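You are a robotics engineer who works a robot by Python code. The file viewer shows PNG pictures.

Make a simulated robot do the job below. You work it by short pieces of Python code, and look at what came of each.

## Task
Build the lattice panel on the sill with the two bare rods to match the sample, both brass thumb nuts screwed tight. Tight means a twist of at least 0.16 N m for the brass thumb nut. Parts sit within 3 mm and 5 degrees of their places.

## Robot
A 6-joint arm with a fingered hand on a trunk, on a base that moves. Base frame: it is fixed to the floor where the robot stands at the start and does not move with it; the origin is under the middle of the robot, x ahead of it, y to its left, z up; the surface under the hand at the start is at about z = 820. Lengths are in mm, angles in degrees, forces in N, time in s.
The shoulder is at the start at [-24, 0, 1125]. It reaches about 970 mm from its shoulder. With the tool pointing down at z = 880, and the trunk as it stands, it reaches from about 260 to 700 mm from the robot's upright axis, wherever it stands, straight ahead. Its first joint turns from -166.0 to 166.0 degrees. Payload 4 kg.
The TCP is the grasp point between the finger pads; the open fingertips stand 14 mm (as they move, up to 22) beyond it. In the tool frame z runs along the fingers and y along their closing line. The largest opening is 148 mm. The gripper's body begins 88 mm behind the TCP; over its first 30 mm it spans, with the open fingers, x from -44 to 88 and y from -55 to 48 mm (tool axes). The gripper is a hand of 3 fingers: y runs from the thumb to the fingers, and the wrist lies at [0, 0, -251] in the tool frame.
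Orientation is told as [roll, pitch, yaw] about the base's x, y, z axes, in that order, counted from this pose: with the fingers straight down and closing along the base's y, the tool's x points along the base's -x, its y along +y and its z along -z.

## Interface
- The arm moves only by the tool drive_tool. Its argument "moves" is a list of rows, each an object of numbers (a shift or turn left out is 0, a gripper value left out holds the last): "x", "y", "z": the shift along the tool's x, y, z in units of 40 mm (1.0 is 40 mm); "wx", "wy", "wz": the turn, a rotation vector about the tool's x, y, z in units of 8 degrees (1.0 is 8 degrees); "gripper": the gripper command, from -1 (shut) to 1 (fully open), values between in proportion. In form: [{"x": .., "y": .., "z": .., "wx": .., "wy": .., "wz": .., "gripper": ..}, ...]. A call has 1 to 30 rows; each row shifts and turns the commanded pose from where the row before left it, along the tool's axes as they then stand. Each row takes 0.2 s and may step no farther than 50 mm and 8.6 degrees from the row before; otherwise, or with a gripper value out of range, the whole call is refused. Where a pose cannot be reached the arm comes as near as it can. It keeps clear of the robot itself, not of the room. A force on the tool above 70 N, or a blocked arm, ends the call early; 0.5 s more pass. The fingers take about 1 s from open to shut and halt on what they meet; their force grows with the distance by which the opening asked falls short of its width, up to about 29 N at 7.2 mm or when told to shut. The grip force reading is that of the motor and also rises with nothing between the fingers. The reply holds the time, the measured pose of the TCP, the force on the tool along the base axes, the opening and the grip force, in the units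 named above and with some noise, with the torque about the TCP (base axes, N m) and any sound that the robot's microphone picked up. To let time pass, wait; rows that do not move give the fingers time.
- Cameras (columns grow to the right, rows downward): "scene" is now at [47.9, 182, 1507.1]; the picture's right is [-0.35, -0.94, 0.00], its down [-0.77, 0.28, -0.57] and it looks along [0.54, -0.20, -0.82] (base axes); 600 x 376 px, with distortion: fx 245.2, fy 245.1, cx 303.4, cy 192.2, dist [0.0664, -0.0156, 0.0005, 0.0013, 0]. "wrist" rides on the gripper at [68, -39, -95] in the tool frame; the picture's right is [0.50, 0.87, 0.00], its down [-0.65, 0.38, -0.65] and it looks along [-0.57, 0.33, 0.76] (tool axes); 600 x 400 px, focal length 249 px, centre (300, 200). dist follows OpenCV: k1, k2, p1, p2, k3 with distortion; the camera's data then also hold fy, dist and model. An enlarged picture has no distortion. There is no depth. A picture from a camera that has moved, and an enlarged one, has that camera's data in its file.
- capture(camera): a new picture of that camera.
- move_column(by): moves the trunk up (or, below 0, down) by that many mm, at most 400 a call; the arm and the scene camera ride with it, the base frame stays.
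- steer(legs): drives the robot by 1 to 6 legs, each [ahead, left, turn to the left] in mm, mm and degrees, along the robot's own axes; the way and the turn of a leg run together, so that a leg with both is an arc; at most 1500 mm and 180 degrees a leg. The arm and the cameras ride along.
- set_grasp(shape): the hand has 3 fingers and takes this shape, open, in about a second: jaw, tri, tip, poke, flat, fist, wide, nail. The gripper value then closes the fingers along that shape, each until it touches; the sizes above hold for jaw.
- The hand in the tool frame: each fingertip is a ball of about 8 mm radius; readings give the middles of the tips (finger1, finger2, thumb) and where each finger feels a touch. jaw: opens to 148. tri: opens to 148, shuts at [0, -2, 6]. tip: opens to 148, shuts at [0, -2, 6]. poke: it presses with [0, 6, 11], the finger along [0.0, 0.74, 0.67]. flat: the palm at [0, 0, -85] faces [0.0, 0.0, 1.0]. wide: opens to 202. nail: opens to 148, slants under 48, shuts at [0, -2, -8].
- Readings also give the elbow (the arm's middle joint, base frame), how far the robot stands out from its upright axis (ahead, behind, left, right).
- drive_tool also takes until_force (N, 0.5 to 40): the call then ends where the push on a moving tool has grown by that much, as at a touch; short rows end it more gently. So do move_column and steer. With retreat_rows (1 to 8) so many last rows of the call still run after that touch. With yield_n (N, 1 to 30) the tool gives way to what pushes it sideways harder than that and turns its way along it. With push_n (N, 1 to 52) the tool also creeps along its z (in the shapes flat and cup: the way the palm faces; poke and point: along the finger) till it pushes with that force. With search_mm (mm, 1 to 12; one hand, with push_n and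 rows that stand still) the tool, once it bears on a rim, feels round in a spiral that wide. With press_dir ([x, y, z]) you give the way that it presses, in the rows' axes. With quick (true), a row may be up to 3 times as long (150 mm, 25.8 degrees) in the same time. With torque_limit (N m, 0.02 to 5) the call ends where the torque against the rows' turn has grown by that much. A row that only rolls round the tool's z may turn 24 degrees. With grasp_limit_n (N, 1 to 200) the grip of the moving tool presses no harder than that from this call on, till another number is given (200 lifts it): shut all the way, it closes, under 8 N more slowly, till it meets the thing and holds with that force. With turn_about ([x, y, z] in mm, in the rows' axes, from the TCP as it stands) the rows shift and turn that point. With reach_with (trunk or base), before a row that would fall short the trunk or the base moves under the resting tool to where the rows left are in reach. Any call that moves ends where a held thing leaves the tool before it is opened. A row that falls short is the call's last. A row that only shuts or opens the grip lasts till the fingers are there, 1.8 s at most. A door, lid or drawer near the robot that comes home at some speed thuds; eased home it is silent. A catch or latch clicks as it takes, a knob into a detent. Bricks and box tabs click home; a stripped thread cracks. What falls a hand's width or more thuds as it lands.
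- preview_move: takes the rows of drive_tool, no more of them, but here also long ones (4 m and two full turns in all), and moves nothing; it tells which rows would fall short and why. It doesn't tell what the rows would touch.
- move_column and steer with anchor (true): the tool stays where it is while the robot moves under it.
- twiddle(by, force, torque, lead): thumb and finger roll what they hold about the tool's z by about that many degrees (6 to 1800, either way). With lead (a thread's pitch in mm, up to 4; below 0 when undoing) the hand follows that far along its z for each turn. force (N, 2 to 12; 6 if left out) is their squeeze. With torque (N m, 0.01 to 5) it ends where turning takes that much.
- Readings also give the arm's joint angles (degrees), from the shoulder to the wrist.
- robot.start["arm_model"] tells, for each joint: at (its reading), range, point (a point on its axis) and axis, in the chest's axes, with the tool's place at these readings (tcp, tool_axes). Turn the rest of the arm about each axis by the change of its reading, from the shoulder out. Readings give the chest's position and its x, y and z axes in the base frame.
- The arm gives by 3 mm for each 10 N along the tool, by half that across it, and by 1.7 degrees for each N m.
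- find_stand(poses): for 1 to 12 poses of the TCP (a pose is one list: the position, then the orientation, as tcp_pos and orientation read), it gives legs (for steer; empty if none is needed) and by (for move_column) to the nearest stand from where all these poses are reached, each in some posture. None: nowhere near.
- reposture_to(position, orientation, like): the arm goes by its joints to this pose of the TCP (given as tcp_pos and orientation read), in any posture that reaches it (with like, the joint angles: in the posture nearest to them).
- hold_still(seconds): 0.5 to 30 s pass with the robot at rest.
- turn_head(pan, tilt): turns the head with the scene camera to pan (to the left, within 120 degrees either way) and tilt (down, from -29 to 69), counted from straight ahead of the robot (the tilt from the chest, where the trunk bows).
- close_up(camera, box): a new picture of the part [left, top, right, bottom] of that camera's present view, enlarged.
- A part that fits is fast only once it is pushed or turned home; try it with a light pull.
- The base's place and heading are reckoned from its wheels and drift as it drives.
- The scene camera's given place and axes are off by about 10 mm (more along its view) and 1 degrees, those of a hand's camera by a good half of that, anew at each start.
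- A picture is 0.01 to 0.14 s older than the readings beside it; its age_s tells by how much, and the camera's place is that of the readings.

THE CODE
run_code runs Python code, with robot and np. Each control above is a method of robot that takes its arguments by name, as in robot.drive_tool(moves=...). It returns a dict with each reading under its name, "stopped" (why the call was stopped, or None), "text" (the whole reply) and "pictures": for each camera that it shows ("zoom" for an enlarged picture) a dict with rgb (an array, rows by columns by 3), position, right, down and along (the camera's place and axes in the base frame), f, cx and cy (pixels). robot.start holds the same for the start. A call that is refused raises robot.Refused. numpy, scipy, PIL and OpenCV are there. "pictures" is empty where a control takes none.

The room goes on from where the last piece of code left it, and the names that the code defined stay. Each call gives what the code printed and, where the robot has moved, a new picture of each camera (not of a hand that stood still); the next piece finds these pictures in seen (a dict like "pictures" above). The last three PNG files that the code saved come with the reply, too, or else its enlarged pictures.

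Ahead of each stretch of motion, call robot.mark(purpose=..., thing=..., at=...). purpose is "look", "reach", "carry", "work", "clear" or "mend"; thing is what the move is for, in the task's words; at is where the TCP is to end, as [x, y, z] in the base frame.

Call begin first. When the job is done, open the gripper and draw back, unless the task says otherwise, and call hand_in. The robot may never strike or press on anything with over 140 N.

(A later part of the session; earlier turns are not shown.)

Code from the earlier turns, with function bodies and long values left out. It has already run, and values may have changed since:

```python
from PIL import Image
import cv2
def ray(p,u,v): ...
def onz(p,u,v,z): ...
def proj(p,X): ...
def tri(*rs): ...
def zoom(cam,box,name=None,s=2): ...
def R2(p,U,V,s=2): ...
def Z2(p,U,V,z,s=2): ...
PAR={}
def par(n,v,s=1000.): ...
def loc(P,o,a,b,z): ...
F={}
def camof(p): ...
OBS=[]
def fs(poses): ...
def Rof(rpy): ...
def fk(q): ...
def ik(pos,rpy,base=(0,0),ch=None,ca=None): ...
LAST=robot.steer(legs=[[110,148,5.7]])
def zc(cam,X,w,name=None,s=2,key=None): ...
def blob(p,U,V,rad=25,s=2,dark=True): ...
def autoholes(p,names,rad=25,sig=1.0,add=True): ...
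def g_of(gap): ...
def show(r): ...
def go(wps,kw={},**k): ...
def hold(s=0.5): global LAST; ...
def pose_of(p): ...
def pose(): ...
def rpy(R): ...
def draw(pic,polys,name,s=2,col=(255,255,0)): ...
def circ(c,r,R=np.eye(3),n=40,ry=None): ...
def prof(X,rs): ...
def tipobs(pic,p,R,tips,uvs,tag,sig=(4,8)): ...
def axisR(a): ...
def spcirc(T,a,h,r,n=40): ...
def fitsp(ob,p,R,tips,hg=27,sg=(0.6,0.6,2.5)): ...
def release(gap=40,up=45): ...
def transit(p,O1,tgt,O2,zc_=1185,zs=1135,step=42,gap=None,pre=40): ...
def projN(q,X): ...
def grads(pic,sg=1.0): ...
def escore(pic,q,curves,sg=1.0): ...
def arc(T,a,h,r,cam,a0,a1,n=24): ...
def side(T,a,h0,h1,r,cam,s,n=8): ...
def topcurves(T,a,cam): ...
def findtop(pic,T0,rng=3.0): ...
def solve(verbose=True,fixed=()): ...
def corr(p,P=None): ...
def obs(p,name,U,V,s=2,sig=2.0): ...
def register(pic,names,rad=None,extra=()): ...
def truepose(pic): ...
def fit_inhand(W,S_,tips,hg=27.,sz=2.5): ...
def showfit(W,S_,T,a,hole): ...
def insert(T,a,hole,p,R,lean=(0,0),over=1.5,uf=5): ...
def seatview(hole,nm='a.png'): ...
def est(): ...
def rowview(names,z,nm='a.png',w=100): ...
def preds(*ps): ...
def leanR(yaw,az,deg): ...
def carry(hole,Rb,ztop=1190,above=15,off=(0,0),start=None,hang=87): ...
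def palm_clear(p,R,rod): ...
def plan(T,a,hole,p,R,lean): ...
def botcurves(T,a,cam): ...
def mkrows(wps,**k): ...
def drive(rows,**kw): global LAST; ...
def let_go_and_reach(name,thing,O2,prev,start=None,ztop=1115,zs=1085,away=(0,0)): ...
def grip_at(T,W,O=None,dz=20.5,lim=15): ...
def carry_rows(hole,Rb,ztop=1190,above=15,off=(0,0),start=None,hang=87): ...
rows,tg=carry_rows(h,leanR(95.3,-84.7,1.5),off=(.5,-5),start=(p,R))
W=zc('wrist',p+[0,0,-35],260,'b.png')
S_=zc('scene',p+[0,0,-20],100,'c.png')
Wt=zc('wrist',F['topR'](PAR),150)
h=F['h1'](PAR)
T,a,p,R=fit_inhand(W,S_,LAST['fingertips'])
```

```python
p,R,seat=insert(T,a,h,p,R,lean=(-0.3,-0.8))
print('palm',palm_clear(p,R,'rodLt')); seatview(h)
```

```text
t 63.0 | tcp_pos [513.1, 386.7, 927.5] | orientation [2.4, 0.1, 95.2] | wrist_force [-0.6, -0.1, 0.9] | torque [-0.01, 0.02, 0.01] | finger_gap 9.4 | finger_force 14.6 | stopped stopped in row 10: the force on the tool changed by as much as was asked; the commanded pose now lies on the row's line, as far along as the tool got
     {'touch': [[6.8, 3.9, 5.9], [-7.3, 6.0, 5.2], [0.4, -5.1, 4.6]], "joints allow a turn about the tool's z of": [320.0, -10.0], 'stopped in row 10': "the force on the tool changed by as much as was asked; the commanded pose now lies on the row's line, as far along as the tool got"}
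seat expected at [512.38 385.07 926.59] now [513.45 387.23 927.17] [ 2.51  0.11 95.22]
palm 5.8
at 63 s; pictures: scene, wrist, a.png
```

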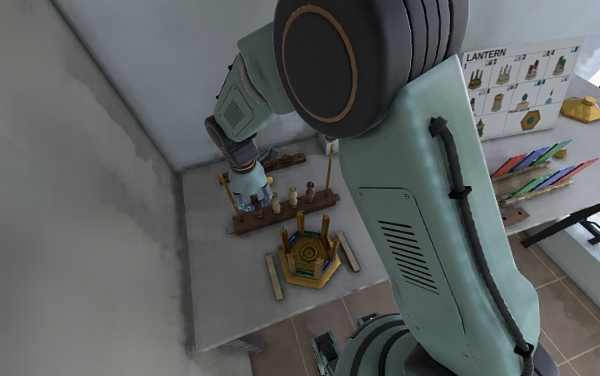

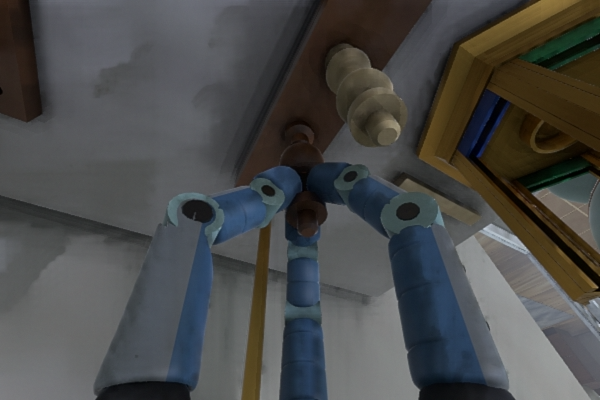

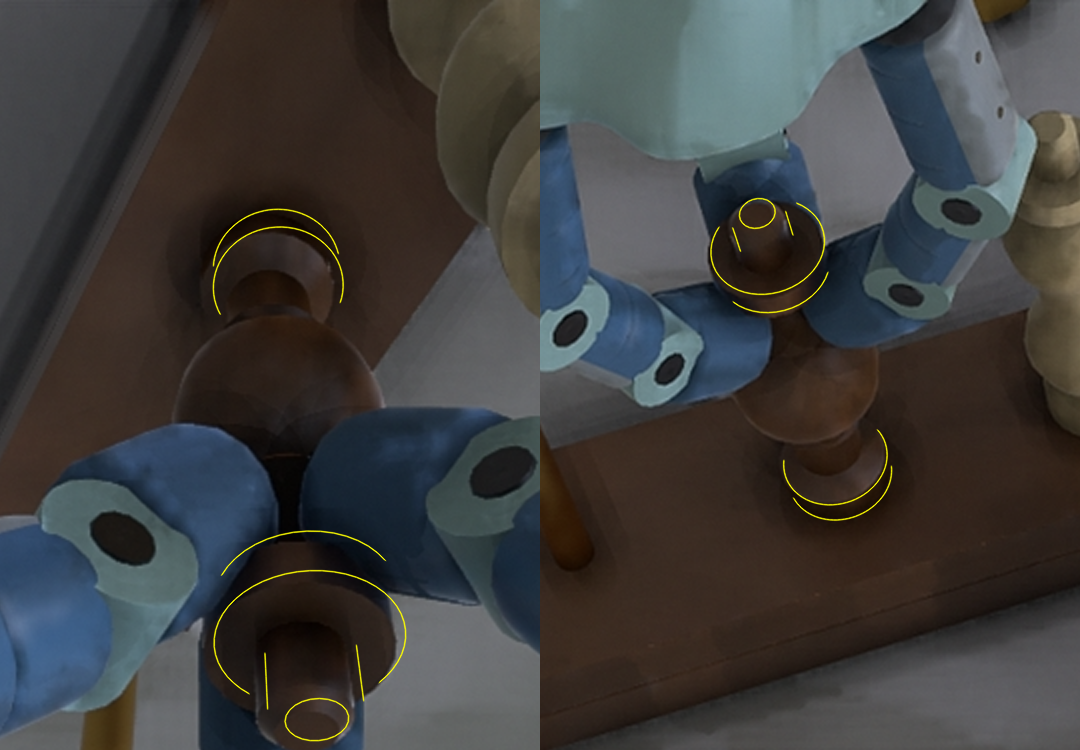

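```python
p,R=est()
robot.mark(purpose='clear',thing='second dark spindle',at=[float(p[0]),float(p[1]),1100.])
drive([{'gripper':g_of(40)}])
yawm=PAR['ma']-180; Om=[0,0,yawm]
gm=loc(PAR,'m',0,10,PAR['zt']+13.5+6); print(gm)
robot.mark(purpose='reach',thing='middle rail',at=[float(x) for x in gm])
d=gm-p; d[2]=0; Rm=lambda f: Rof([0,0,95.2+(yawm-95.2)*f])
w=[(p+[0,-1,45],R),([p[0],p[1]-5,1100],R),([*(p+d*.08)[:2],1122],Rm(.08)),([*(p+d*.5)[:2],1115],Rm(.5)),([*(p+d*.92)[:2],1010],Rm(.92)),([gm[0],gm[1],950],Rm(1)),([gm[0],gm[1],885],Rm(1))]
rows=mkrows(w,step=45,rstep=8.4,start=(p,R),gap=68,gfrac=(.35,.75)); print(len(rows))
print(robot.preview_move(moves=rows[:30])['text'])
drive(rows); p,R=est(); print(p,rpy(R),LAST['fingertips'])
W=zc('wrist',F['m3'](PAR),330,'b.png'); preds(W)
S_=rowview(['h1','h2','h3','h4'],F['h1'](PAR)[2]);
```

```text
t 64.2 | tcp_pos [513.1, 386.8, 927.3] | orientation [2.4, 0.1, 95.2] | wrist_force [-0.2, 0.0, 0.3] | torque [-0.02, 0.01, -0.01] | finger_gap 41.6 | finger_force 0.1 | stopped None
     {'mean force': [0.4, -0.08, 0.6], "joints allow a turn about the tool's z of": [320.0, -10.0]}
[ 334.31 -224.83  842.99]
29
every row is in reach
fingertips at the last pose, as now bent (base frame): [[348.0, -201.0, 878.0], [353.0, -250.0, 878.0], [309.0, -229.0, 879.0]]
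t 70.4 | tcp_pos [336.4, -226.9, 883.8] | orientation [0.1, 0.0, -84.6] | wrist_force [0.4, 0.3, 0.4] | torque [-0.02, 0.02, 0.01] | finger_gap 67.8 | finger_force 0.1 | stopped None
     {"joints allow a turn about the tool's z of": [240.0, -100.0]}
[ 336.53 -226.62  884.41] [  0.03   0.02 -84.57] [[36.2, 21.8, 5.6], [-35.8, 21.5, 6.5], [0.3, -42.1, 6.6]]
{'m2': [748, 152], 'm3': [600, 400], 'm4': [497, 572], 'mR': [422, 698], 'mid_farR': [457, 753], 'mid_farRbot': [474, 682], 'tray_nearRbot': [1196, 318], 'mid_nearR': [339, 719], 'mid_nearRbot': [365, 648]}
at 70 s; pictures: scene, wrist, b.png, a.png
```

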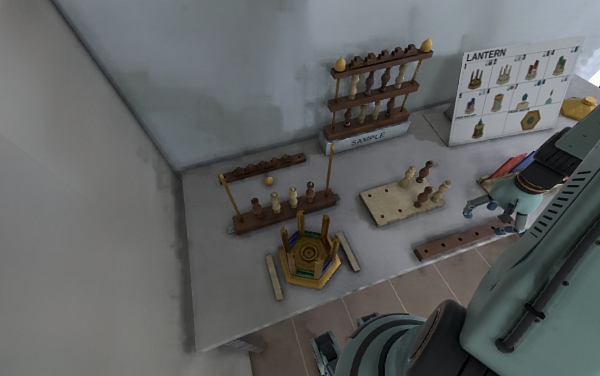

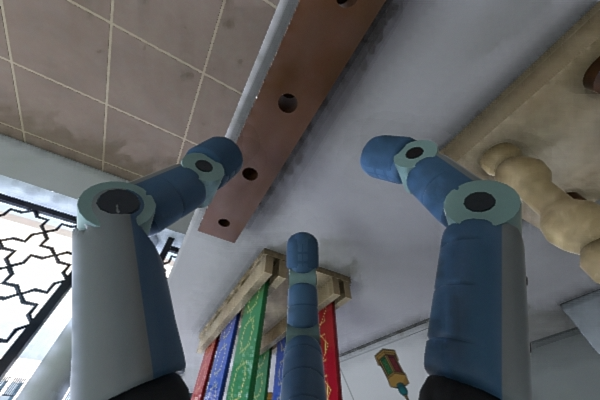

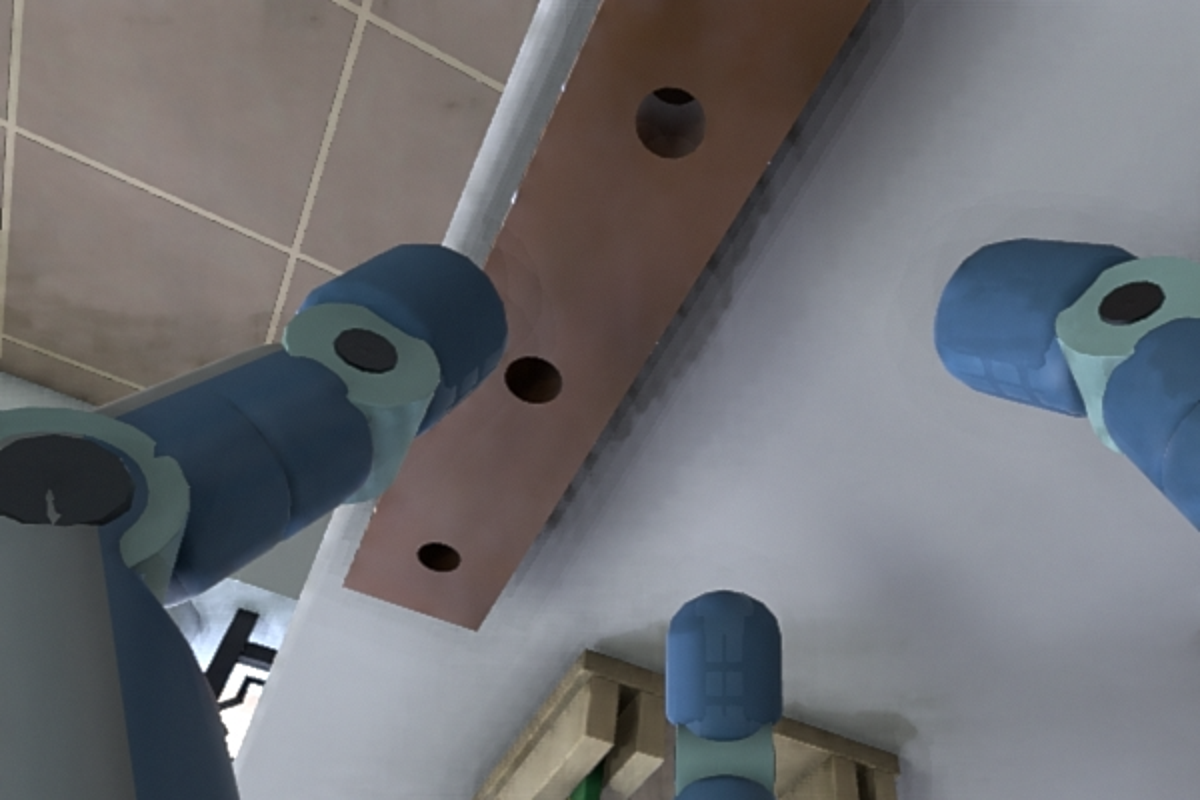

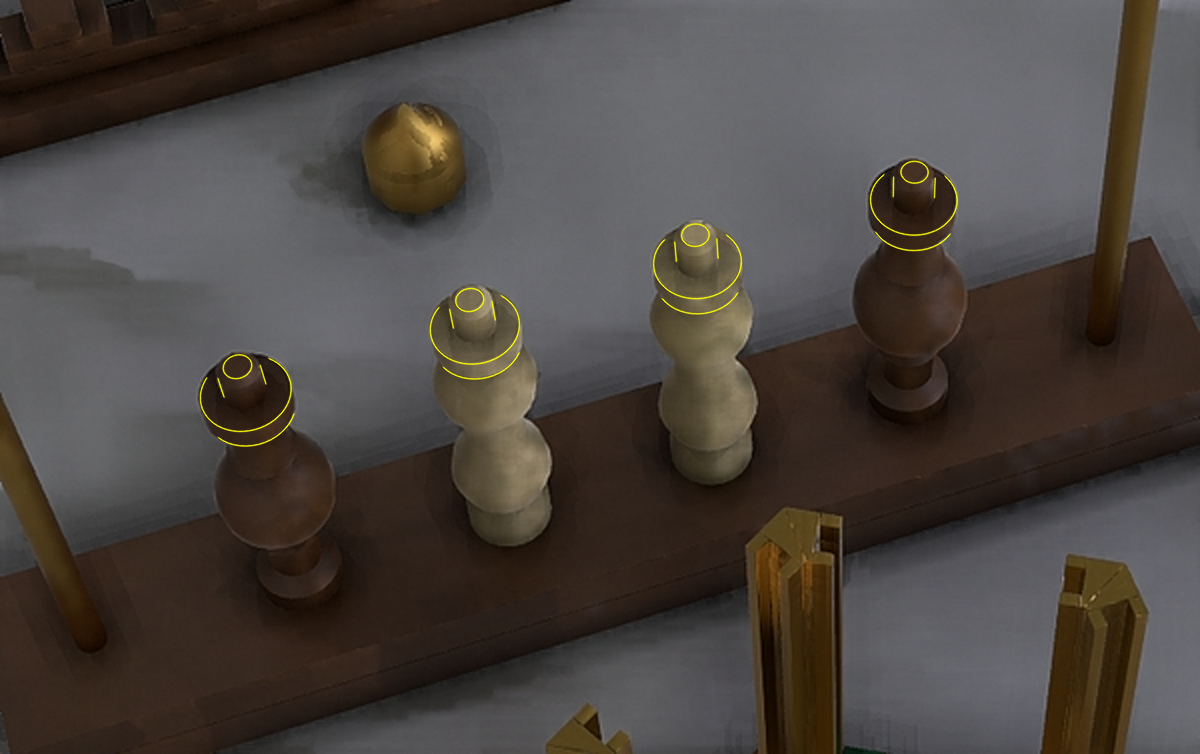

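```python
import os,glob
fs_=sorted(glob.glob('**/*',recursive=True)); print(len(fs_),fs_[-40:])
sc=robot.capture(camera='scene')['pictures']['scene']; sc['cam']='s'
for n in ('mid_farL','mid_nearL','mid_farR','mid_nearR','mL','mR','tray_nearL','tray_nearR'): print(n,proj(corr(sc),F[n](PAR)))
Sm=zc('scene',F['m1'](PAR),200,None); draw(Sm,[[F[n](PAR) for n in ('mid_farL','mid_nearL','mid_nearR','mid_farR','mid_farL')],[F[n](PAR) for n in ('tray_farL','tray_nearL','tray_nearR','tray_farR','tray_farL')]],'a.png')
print(LAST['text'])
for uv in ((671,122),(533,380),(438,557),(343,586),(478,631)): print(Z2(corr(W),*uv,PAR['zt']+PAR['mh']))
print([F[n](PAR) for n in ('m3','m4','mR')])
```

```text
414 ['pics/193_zoom.png', 'pics/194_scene.json', 'pics/194_scene.png', 'pics/194_wrist.json', 'pics/194_wrist.png', 'pics/195_wrist.json', 'pics/195_wrist.png', 'pics/196_zoom.json', 'pics/196_zoom.png', 'pics/198_wrist.json', 'pics/198_wrist.png', 'pics/199_wrist.json', 'pics/199_wrist.png', 'pics/200_zoom.json', 'pics/200_zoom.png', 'pics/201_scene.json', 'pics/201_scene.png', 'pics/202_zoom.json', 'pics/202_zoom.png', 'pics/203_scene.json', 'pics/203_scene.png', 'pics/203_wrist.json', 'pics/203_wrist.png', 'pics/204_wrist.json', 'pics/204_wrist.png', 'pics/208_wrist.json', 'pics/208_wrist.png', 'pics/209_wrist.json', 'pics/209_wrist.png', 'pics/210_zoom.json', 'pics/210_zoom.png', 'pics/211_scene.json', 'pics/211_scene.png', 'pics/212_zoom.json', 'pics/212_zoom.png', 'pics/213_scene.json', 'pics/213_scene.png', 'pics/213_wrist.json', 'pics/213_wrist.png', 'printed.txt']
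mid_farL [429.47 238.31]
mid_nearL [436.91 248.7 ]
mid_farR [521.07 206.76]
mid_nearR [530.45 215.73]
mL [439.42 241.22]
mR [519.98 213.17]
tray_nearL [378.27 224.45]
tray_nearR [445.23 202.54]
t: 70.4
tcp_pos: [336.4, -226.9, 883.8]
orientation: [0.1, 0.0, -84.6]
wrist_force: [0.4, 0.3, 0.4]
torque: [-0.02, 0.02, 0.01]
finger_gap: 67.8
finger_force: 0.1
shape: jaw
fingertips: [[36.2, 21.8, 5.6], [-35.8, 21.5, 6.5], [0.3, -42.1, 6.6]]
joint angles: [61.4, 31.1, 0.0, 114.0, 12.7, 31.8, -71.6]
elbow: [246.1, -34.8, 1407.5]
joints allow a turn about the tool's z of: [240.0, -100.0]
trunk travel left (down, up): [-275.0, 42.0]
robot x, y, heading: [98.6, 152.8, 5.6]
stands out: [260.0, 278.0, 352.0, 469.0]
chest position: [46.5, 145.2, 1129.9]
chest axes: [[0.9862, 0.0993, -0.1322], [-0.1001, 0.995, 0.0], [0.1315, 0.0133, 0.9912]]
head pan, tilt: [-20.3, 55.1]
[ 309.54 -201.82  847.07]
[ 314.51 -255.87  847.07]
[ 319.41 -309.74  847.07]
[ 305.74 -330.84  847.07]
[ 337.46 -327.72  847.07]
[array([ 326.94, -252.71,  847.07]), array([ 332.13, -306.56,  847.07]), array([ 337.3 , -360.38,  847.07])]
at 70 s; pictures: a.png
```

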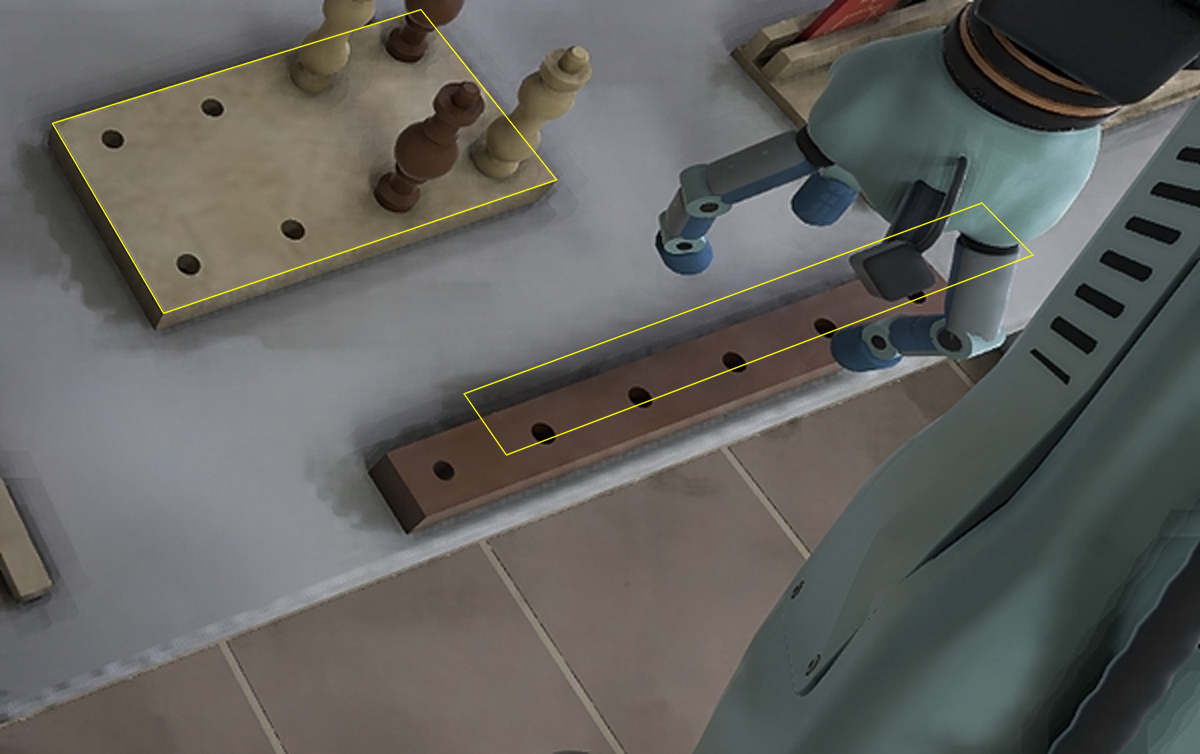

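```python
a_=np.array(Image.open('pics/203_scene.png').convert('RGB'))[150:290,390:600]; b_=np.array(Image.open('pics/213_scene.png').convert('RGB'))[150:290,390:600]
Image.fromarray(np.vstack([a_,b_])).resize((840,1120),Image.BICUBIC).save('a.png')
# the rail's old sightings keep their own place
for a in 'xya': par('o'+a,PAR['m'+a])
for n in [n for n in F if n.startswith('m')]:
    F['old_'+n]=(lambda f: lambda P: f({**P,'mx':P['ox'],'my':P['oy'],'ma':P['oa']}))(F[n])
OBS[:]=[(p_,('old_'+n if n.startswith('m') else n),u,v,s) for p_,n,u,v,s in OBS]
PAR['mx']-=17.6; PAR['my']+=50.7
autoholes(W,['m4','mR'],rad=42); obs(W,'m3',671,122.5); obs(W,'mid_nearR',343,586); obs(W,'mid_farR',478,631)
Sm2=zc('scene',F['m2'](PAR),120,'b.png'); autoholes(Sm2,['mL','m1','m2','m3'],rad=32)
obs(Sm,'tray_nearL',163,313); obs(Sm,'tray_farL',53,123); obs(Sm,'tray_nearR',557,180); obs(Sm,'th1',112.5,139.5)
solve()
```

```text
m4 pred 533.1 380.0 found 533.2 380.1 dia 10.3
mR pred 439.4 557.4 found 439.1 557.4 dia 9.1
mL pred 283.8 497.5 found 285.5 496.9 dia 9.3
m1 pred 449.4 434.8 found 451.8 435.1 dia 10.5
m2 pred 610.5 373.8 found 613.4 375.1 dia 10.5
m3 pred 767.1 314.6 found 770.5 316.6 dia 10.5
stx=-2.86±1.00, srx=-0.36±0.09, sty=5.29±1.40, sry=-0.67±0.07, stz=0.17±1.39, srz=-0.20±0.07, wtx=-0.60±0.27, wrx=0.01±0.06, wty=-1.80±0.81, wry=-0.37±0.07, wtz=-8.38±1.09, wrz=0.23±0.07, zt=823.52±1.35, sx=518.31±0.40, sy=305.70±0.37, sa=95.31±0.09, sh=29.15±0.29, pitch=54.09±0.08, rod=135.21±0.21, rodh=222.97±0.51, sl=159.91±0.23, sw=24.77±0.12, tx=471.96±0.45, ty=-60.56±0.38, ta=95.37±0.09, tp=60.04±0.12, tr=39.98±0.11, th=19.38±0.44, sp=96.16±0.34, tl=115.03±0.22, tw=60.05±0.17, ux=713.88±0.67, uy=346.37±0.61, ua=95.72±0.13, uh=15.02±0.57, mx=306.68±0.61, my=-175.26±0.63, ma=95.34±0.12, mh=23.62±0.34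, ml=155.27±0.31, mw=16.06±0.16, n1x=647.97±1.57, n1y=337.08±0.68, n2x=510.40±1.92, n2y=-666.42±2.68, nh=35.92±1.57, standAx=-0.32±0.63, standAy=-0.32±0.79, standAa=0.02±0.06, fd=3.16±0.49, thx=503.23±0.47, thy=32.84±0.40, ox=324.41±0.68, oy=-225.73±0.65, oa=95.49±0.12
rms 0.4756932750272453 cost 54.25567278587894
{'w0': [0.0, 1.0, 0.4], 'w1': [-0.1, -0.2, 0.1], 'w2': [0.2, 0.2, 0.3], 'w3': [0.5, 0.8, -0.1], 'w4': [-0.1, -0.1, -0.1], 'w5': [-0.4, -0.2, -0.2], 'w6': [0.4, -0.3, 0.4], 'w8': [1.3, -0.7, 0.2], 'w9': [-0.7, 0.3, -0.3]}
at 70 s; pictures: a.png, b.png
```

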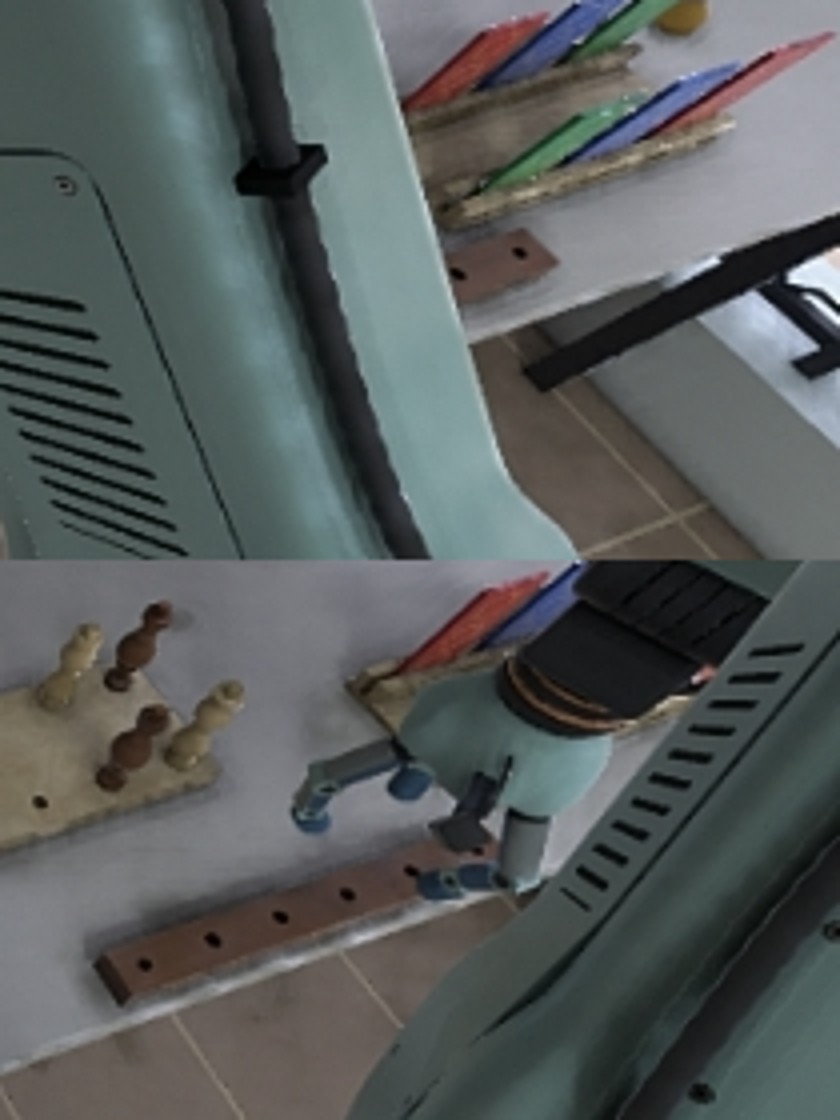

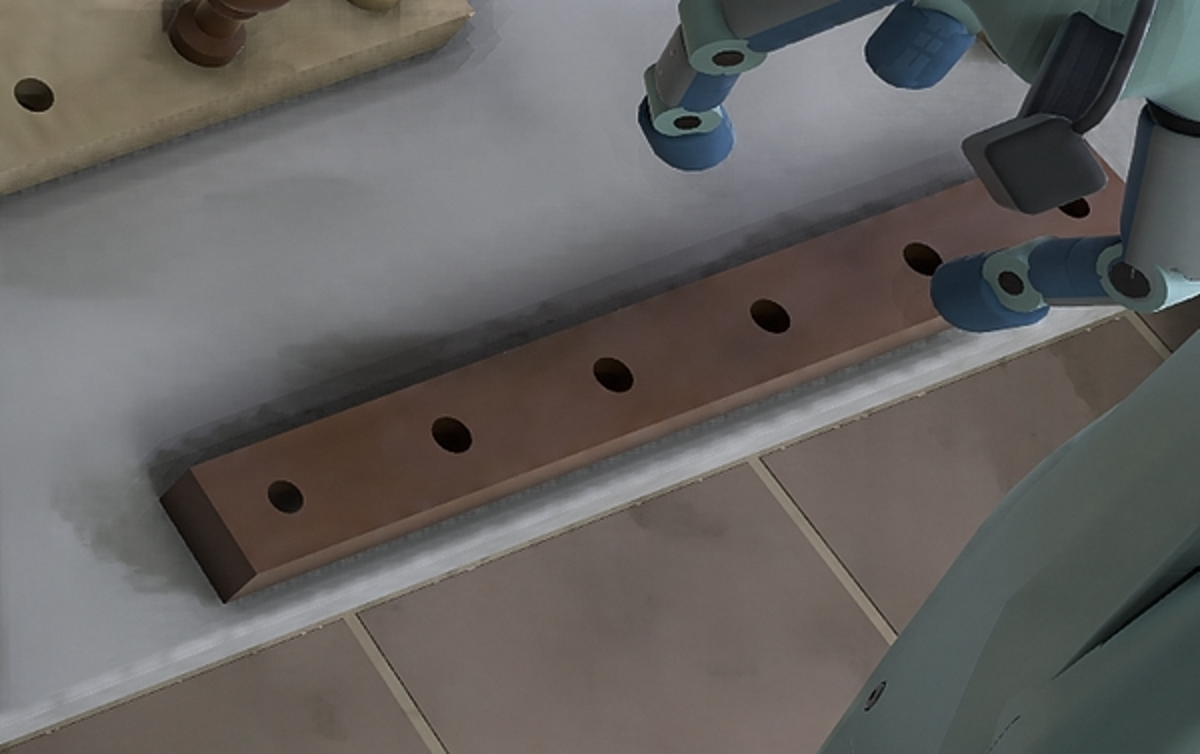

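```python
SrL=zc('scene',F['rodLt'](PAR),40,'a.png',s=1); SrR=zc('scene',F['rodRt'](PAR),40,'b.png',s=1)
Image.fromarray(np.hstack([cv2.resize(np.ascontiguousarray(q['rgb'][88:288,200:400]),None,fx=3,fy=3,interpolation=cv2.INTER_CUBIC) for q in (SrL,SrR)])).save('a.png')
print(proj(corr(SrL),F['rodLt'](PAR)),proj(corr(SrR),F['rodRt'](PAR)),SrL['f'],SrL['position'],SrL['along'])
yawm=PAR['ma']-180; Om=[0,0,yawm]
gm=loc(PAR,'m',0,8.3,PAR['zt']+13.5+6); print(gm)
robot.mark(purpose='reach',thing='middle rail',at=[float(x) for x in gm])
p,R=truepose(W)
rows=mkrows([([gm[0],gm[1],878],Om),(gm,Om)],step=20,start=(p,R)); drive(rows)
p,R=est(); print(p-gm,rpy(R))
W=zc('wrist',F['m3'](PAR),330,None); draw(W,[[F[n](PAR) for n in ('mid_nearR','mid_farR')],[F['mid_farR'](PAR),loc(PAR,'m',30,PAR['mw'],847.1)],[F['mid_nearR'](PAR),loc(PAR,'m',30,-PAR['mw'],847.1)]]+[circ(F[n](PAR),5.3) for n in ('m2','m3','m4','mR')],'b.png');
```

```text
[300.93 188.39] [302.42 188.05] 3681.9 [ 130.3  337.  1507.1] [ 0.55 -0.14 -0.82]
[ 314.95 -174.49  843.02]
t 72.2 | tcp_pos [314.1, -174.6, 842.1] | orientation [0.1, 0.0, -84.6] | wrist_force [-0.2, -0.1, 0.6] | torque [0.0, 0.0, 0.01] | finger_gap 67.8 | finger_force 0.1 | stopped None
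     {"joints allow a turn about the tool's z of": [250.0, -90.0]}
[-1.23 -0.46 -1.6 ] [  0.     0.04 -84.59]
at 72 s; pictures: scene, wrist, a.png, b.png
```

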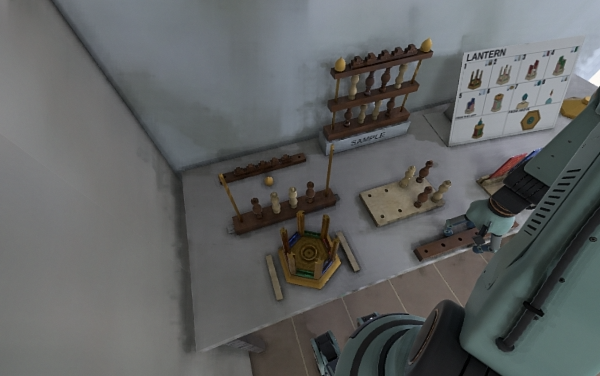

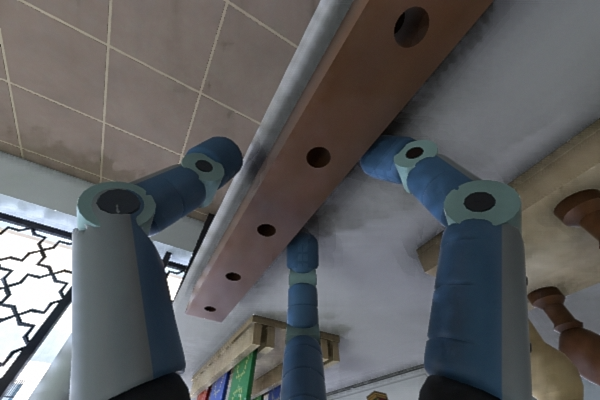

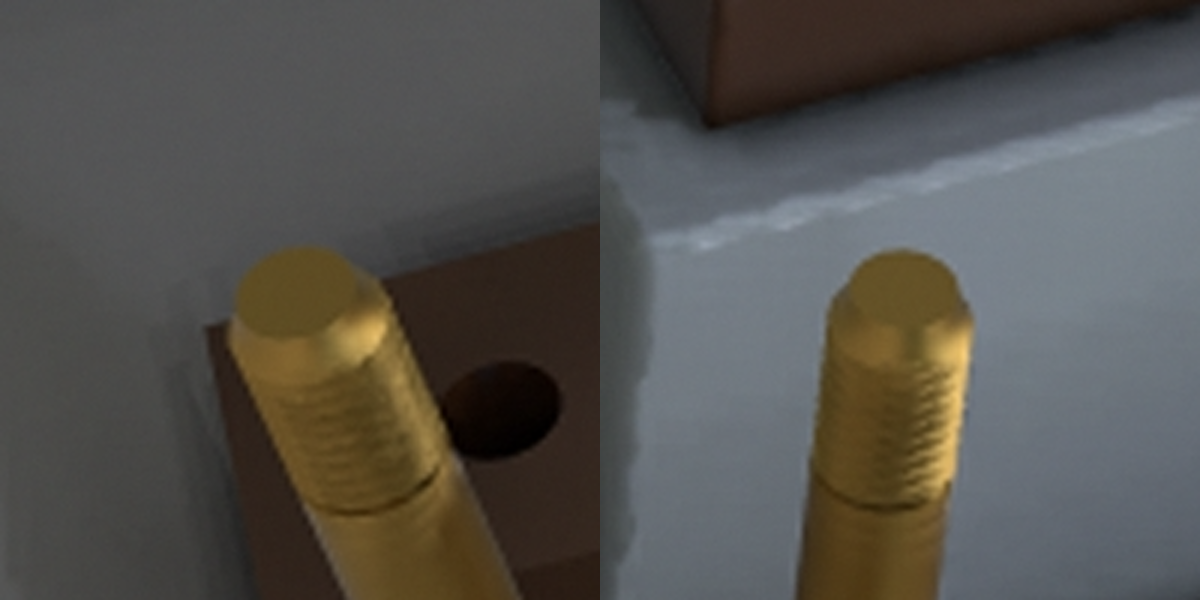

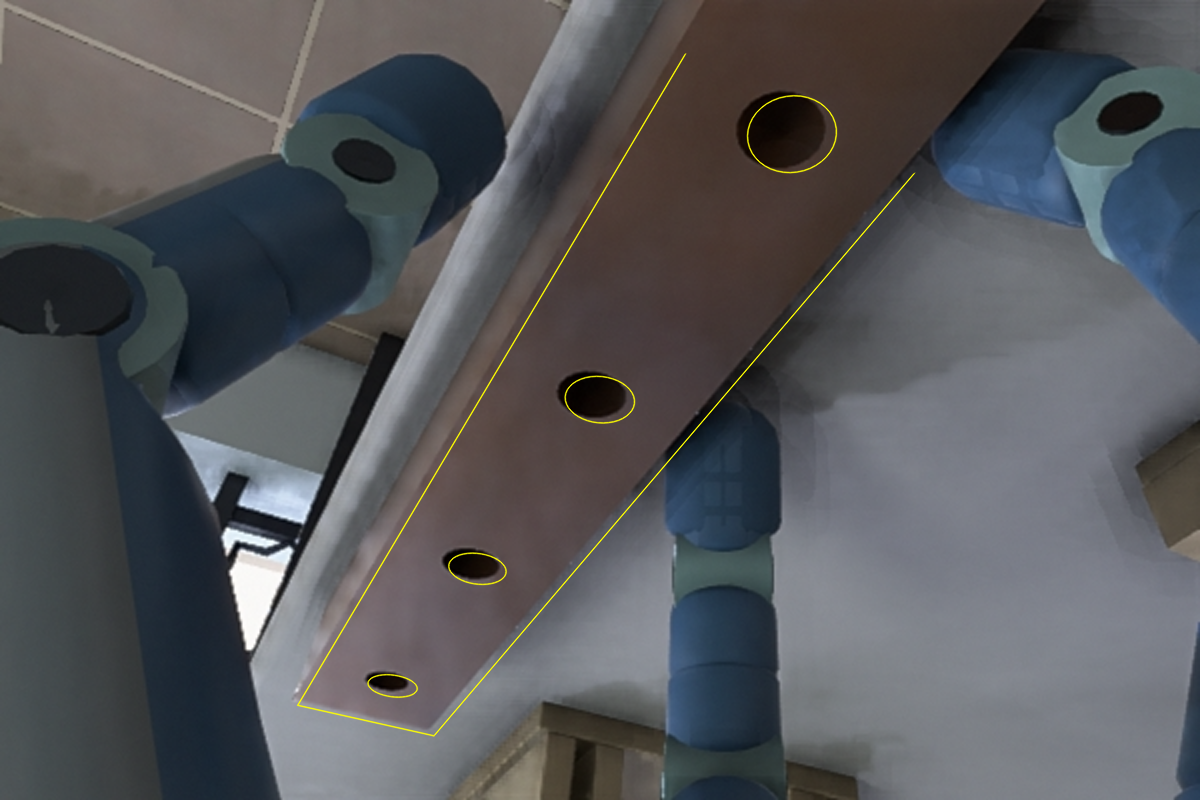

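```python
obs(SrL,'rodLt',299*2,185.3*2,sig=3); obs(SrR,'rodRt',301*2,183.7*2,sig=3)
register(W,['m2','m3','m4'],extra=[('mR',387,682),('mid_farR',428,730)])
W_pre=W
drive([{'gripper':g_of(54)},{'gripper':-1}],grasp_limit_n=28)
print(LAST['fingertips']); p,R=est(); print(p,rpy(R))
W=zc('wrist',F['m3'](PAR),330,None); draw(W,[[F[n](PAR) for n in ('mid_nearR','mid_farR')],[F['mid_farR'](PAR),loc(PAR,'m',30,PAR['mw'],847.1)],[F['mid_nearR'](PAR),loc(PAR,'m',30,-PAR['mw'],847.1)]]+[circ(F[n](PAR),5.3) for n in ('m2','m3','m4','mR')],'b.png');
```

```text
reg w28 [ 1.22  0.54  0.81 -0.02 -0.04  0.03] res [ 0.5 -0.  -0.1  0.  -0.1  0.3  0.  -0.3  0.3  0.6]
t 73.7 | tcp_pos [314.0, -174.5, 842.2] | orientation [0.1, 0.0, -84.6] | wrist_force [0.2, 0.1, 0.2] | torque [-0.02, 0.05, 0.0] | finger_gap 40.2 | finger_force 28.3 | stopped None
     {'mean force': [-0.02, 0.06, 0.02], 'touch': [[6.0, 7.1, 2.1], [-5.7, 7.1, 3.2], [0.0, -24.6, 3.5]], "joints allow a turn about the tool's z of": [250.0, -90.0]}
[[6.2, 12.3, -1.3], [-5.5, 11.2, -0.9], [-0.5, -30.4, 5.4]]
[ 313.65 -174.84  841.58] [ -0.01   0.02 -84.59]
at 74 s; pictures: scene, wrist, b.png
```

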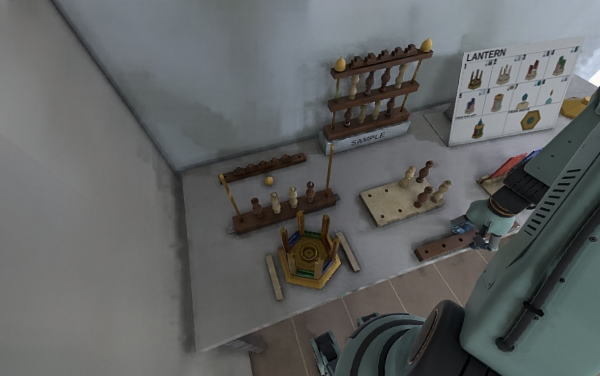

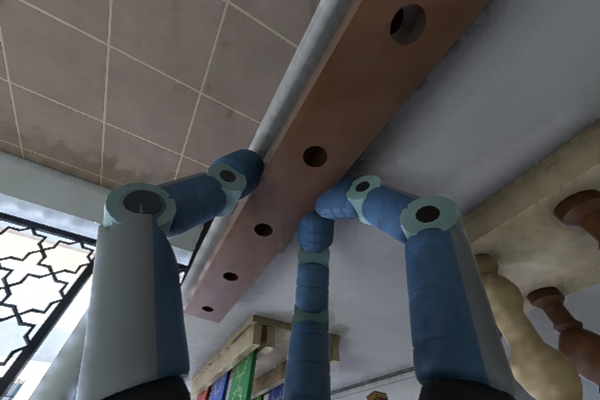

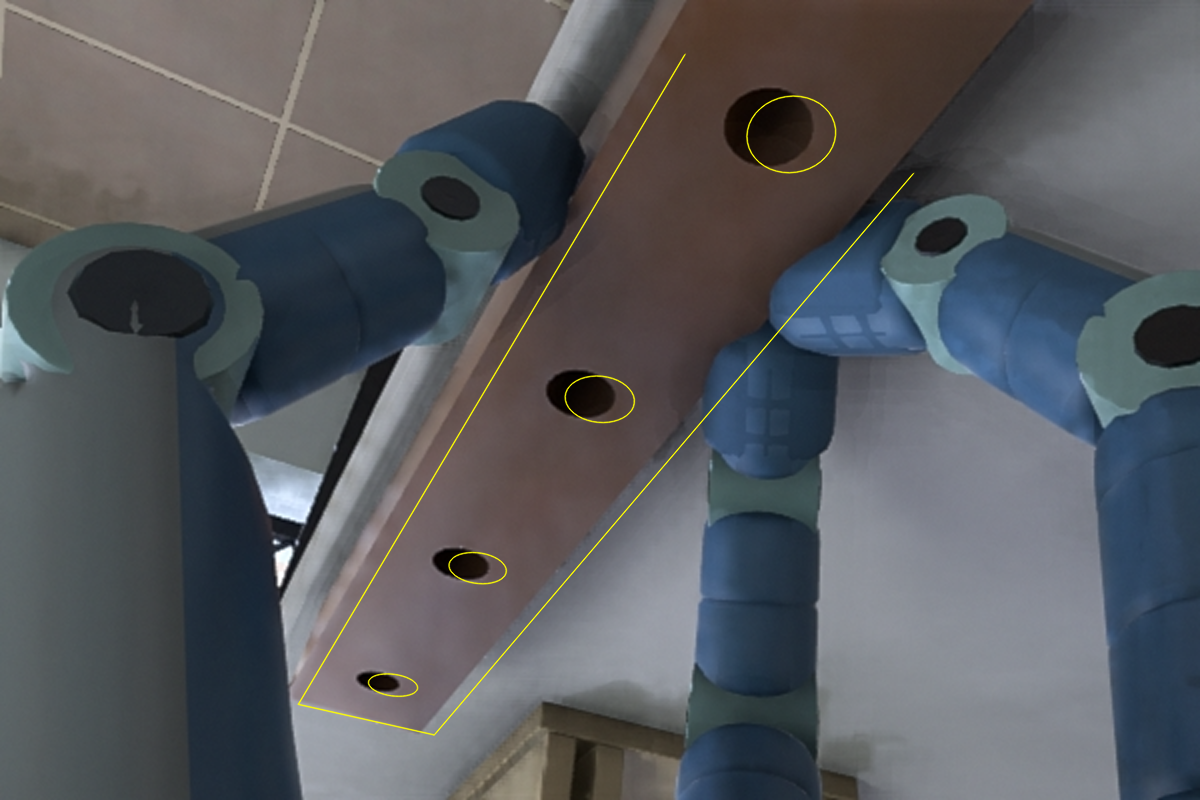

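```python
robot.mark(purpose='mend',thing='grip on the middle rail',at=[float(x) for x in p])
drive([{'gripper':g_of(58)},{'gripper':g_of(46)},{'gripper':g_of(36)},{'z':0.},{'z':0.}])
print(LAST['fingertips']); p,R=est(); print(p,rpy(R))
W=zc('wrist',F['m3'](PAR),330,'b.png')
```

```text
t 76.4 | tcp_pos [313.8, -174.5, 842.4] | orientation [0.0, 0.0, -84.6] | wrist_force [-0.4, -0.2, 1.0] | torque [0.01, 0.01, 0.03] | finger_gap 37.9 | finger_force 13.4 | stopped None
     {'mean force': [0.15, 0.02, 0.34], 'touch': [[5.0, 7.0, 2.0], [-4.1, 6.6, 1.5], [0.4, -25.7, 4.6]], "joints allow a turn about the tool's z of": [250.0, -90.0]}
[[6.9, 11.8, 0.1], [-6.4, 11.7, -0.5], [-0.5, -31.3, 4.6]]
[ 313.38 -174.84  841.78] [ -0.07   0.02 -84.59]
at 76 s; pictures: scene, wrist, b.png
```

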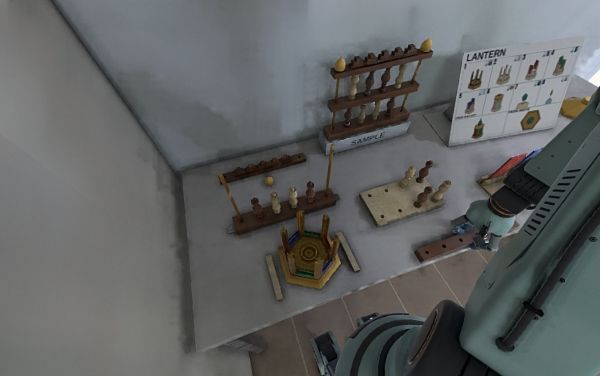

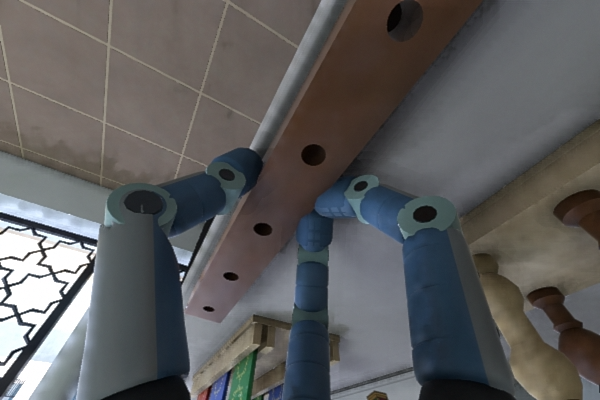

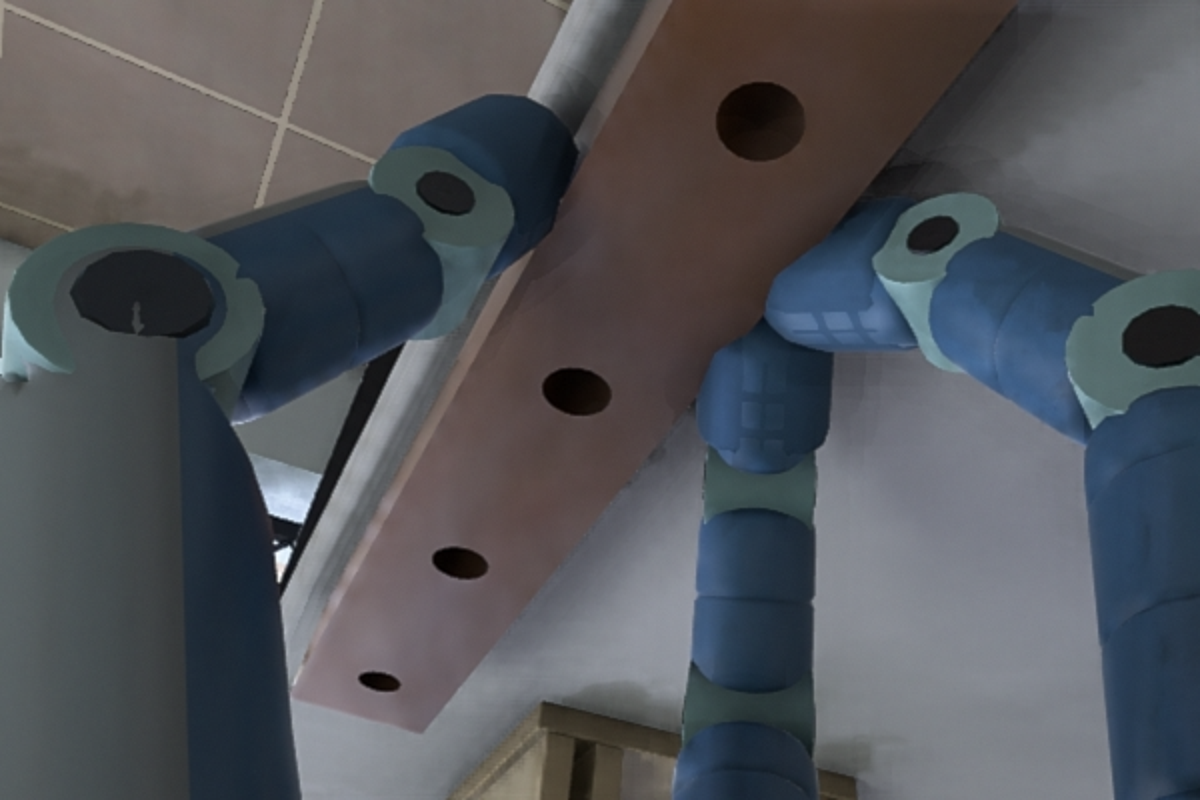

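```python
robot.mark(purpose='carry',thing='middle rail onto the rods',at=[526.,306.,957.])
p,R=est()
drive([{'gripper':-1},{'z':0.}]+mkrows([(p+[6,0,45],R)],step=14,start=(p,R)),grasp_limit_n=22)
print(LAST['fingertips']); p,R=est(); print(p,rpy(R))
W=zc('wrist',p+R@[-20,-9,-5],420,'b.png'); S_=zc('scene',p,140,'a.png')
```

```text
t 78.4 | tcp_pos [320.2, -176.0, 886.1] | orientation [0.1, 0.0, -84.6] | wrist_force [0.1, -0.7, -1.5] | torque [0.02, 0.0, -0.01] | finger_gap 37.7 | finger_force 21.4 | stopped None
     {'touch': [[4.8, 6.7, 2.8], [-4.7, 6.9, 2.9], [0.9, -26.4, 5.6]], "joints allow a turn about the tool's z of": [240.0, -100.0]}
[[6.9, 11.8, 0.1], [-6.4, 11.7, -0.5], [0.5, -30.4, 4.8]]
[ 320.17 -175.08  886.49] [  0.06   0.02 -84.59]
at 78 s; pictures: scene, wrist, b.png, a.png
```

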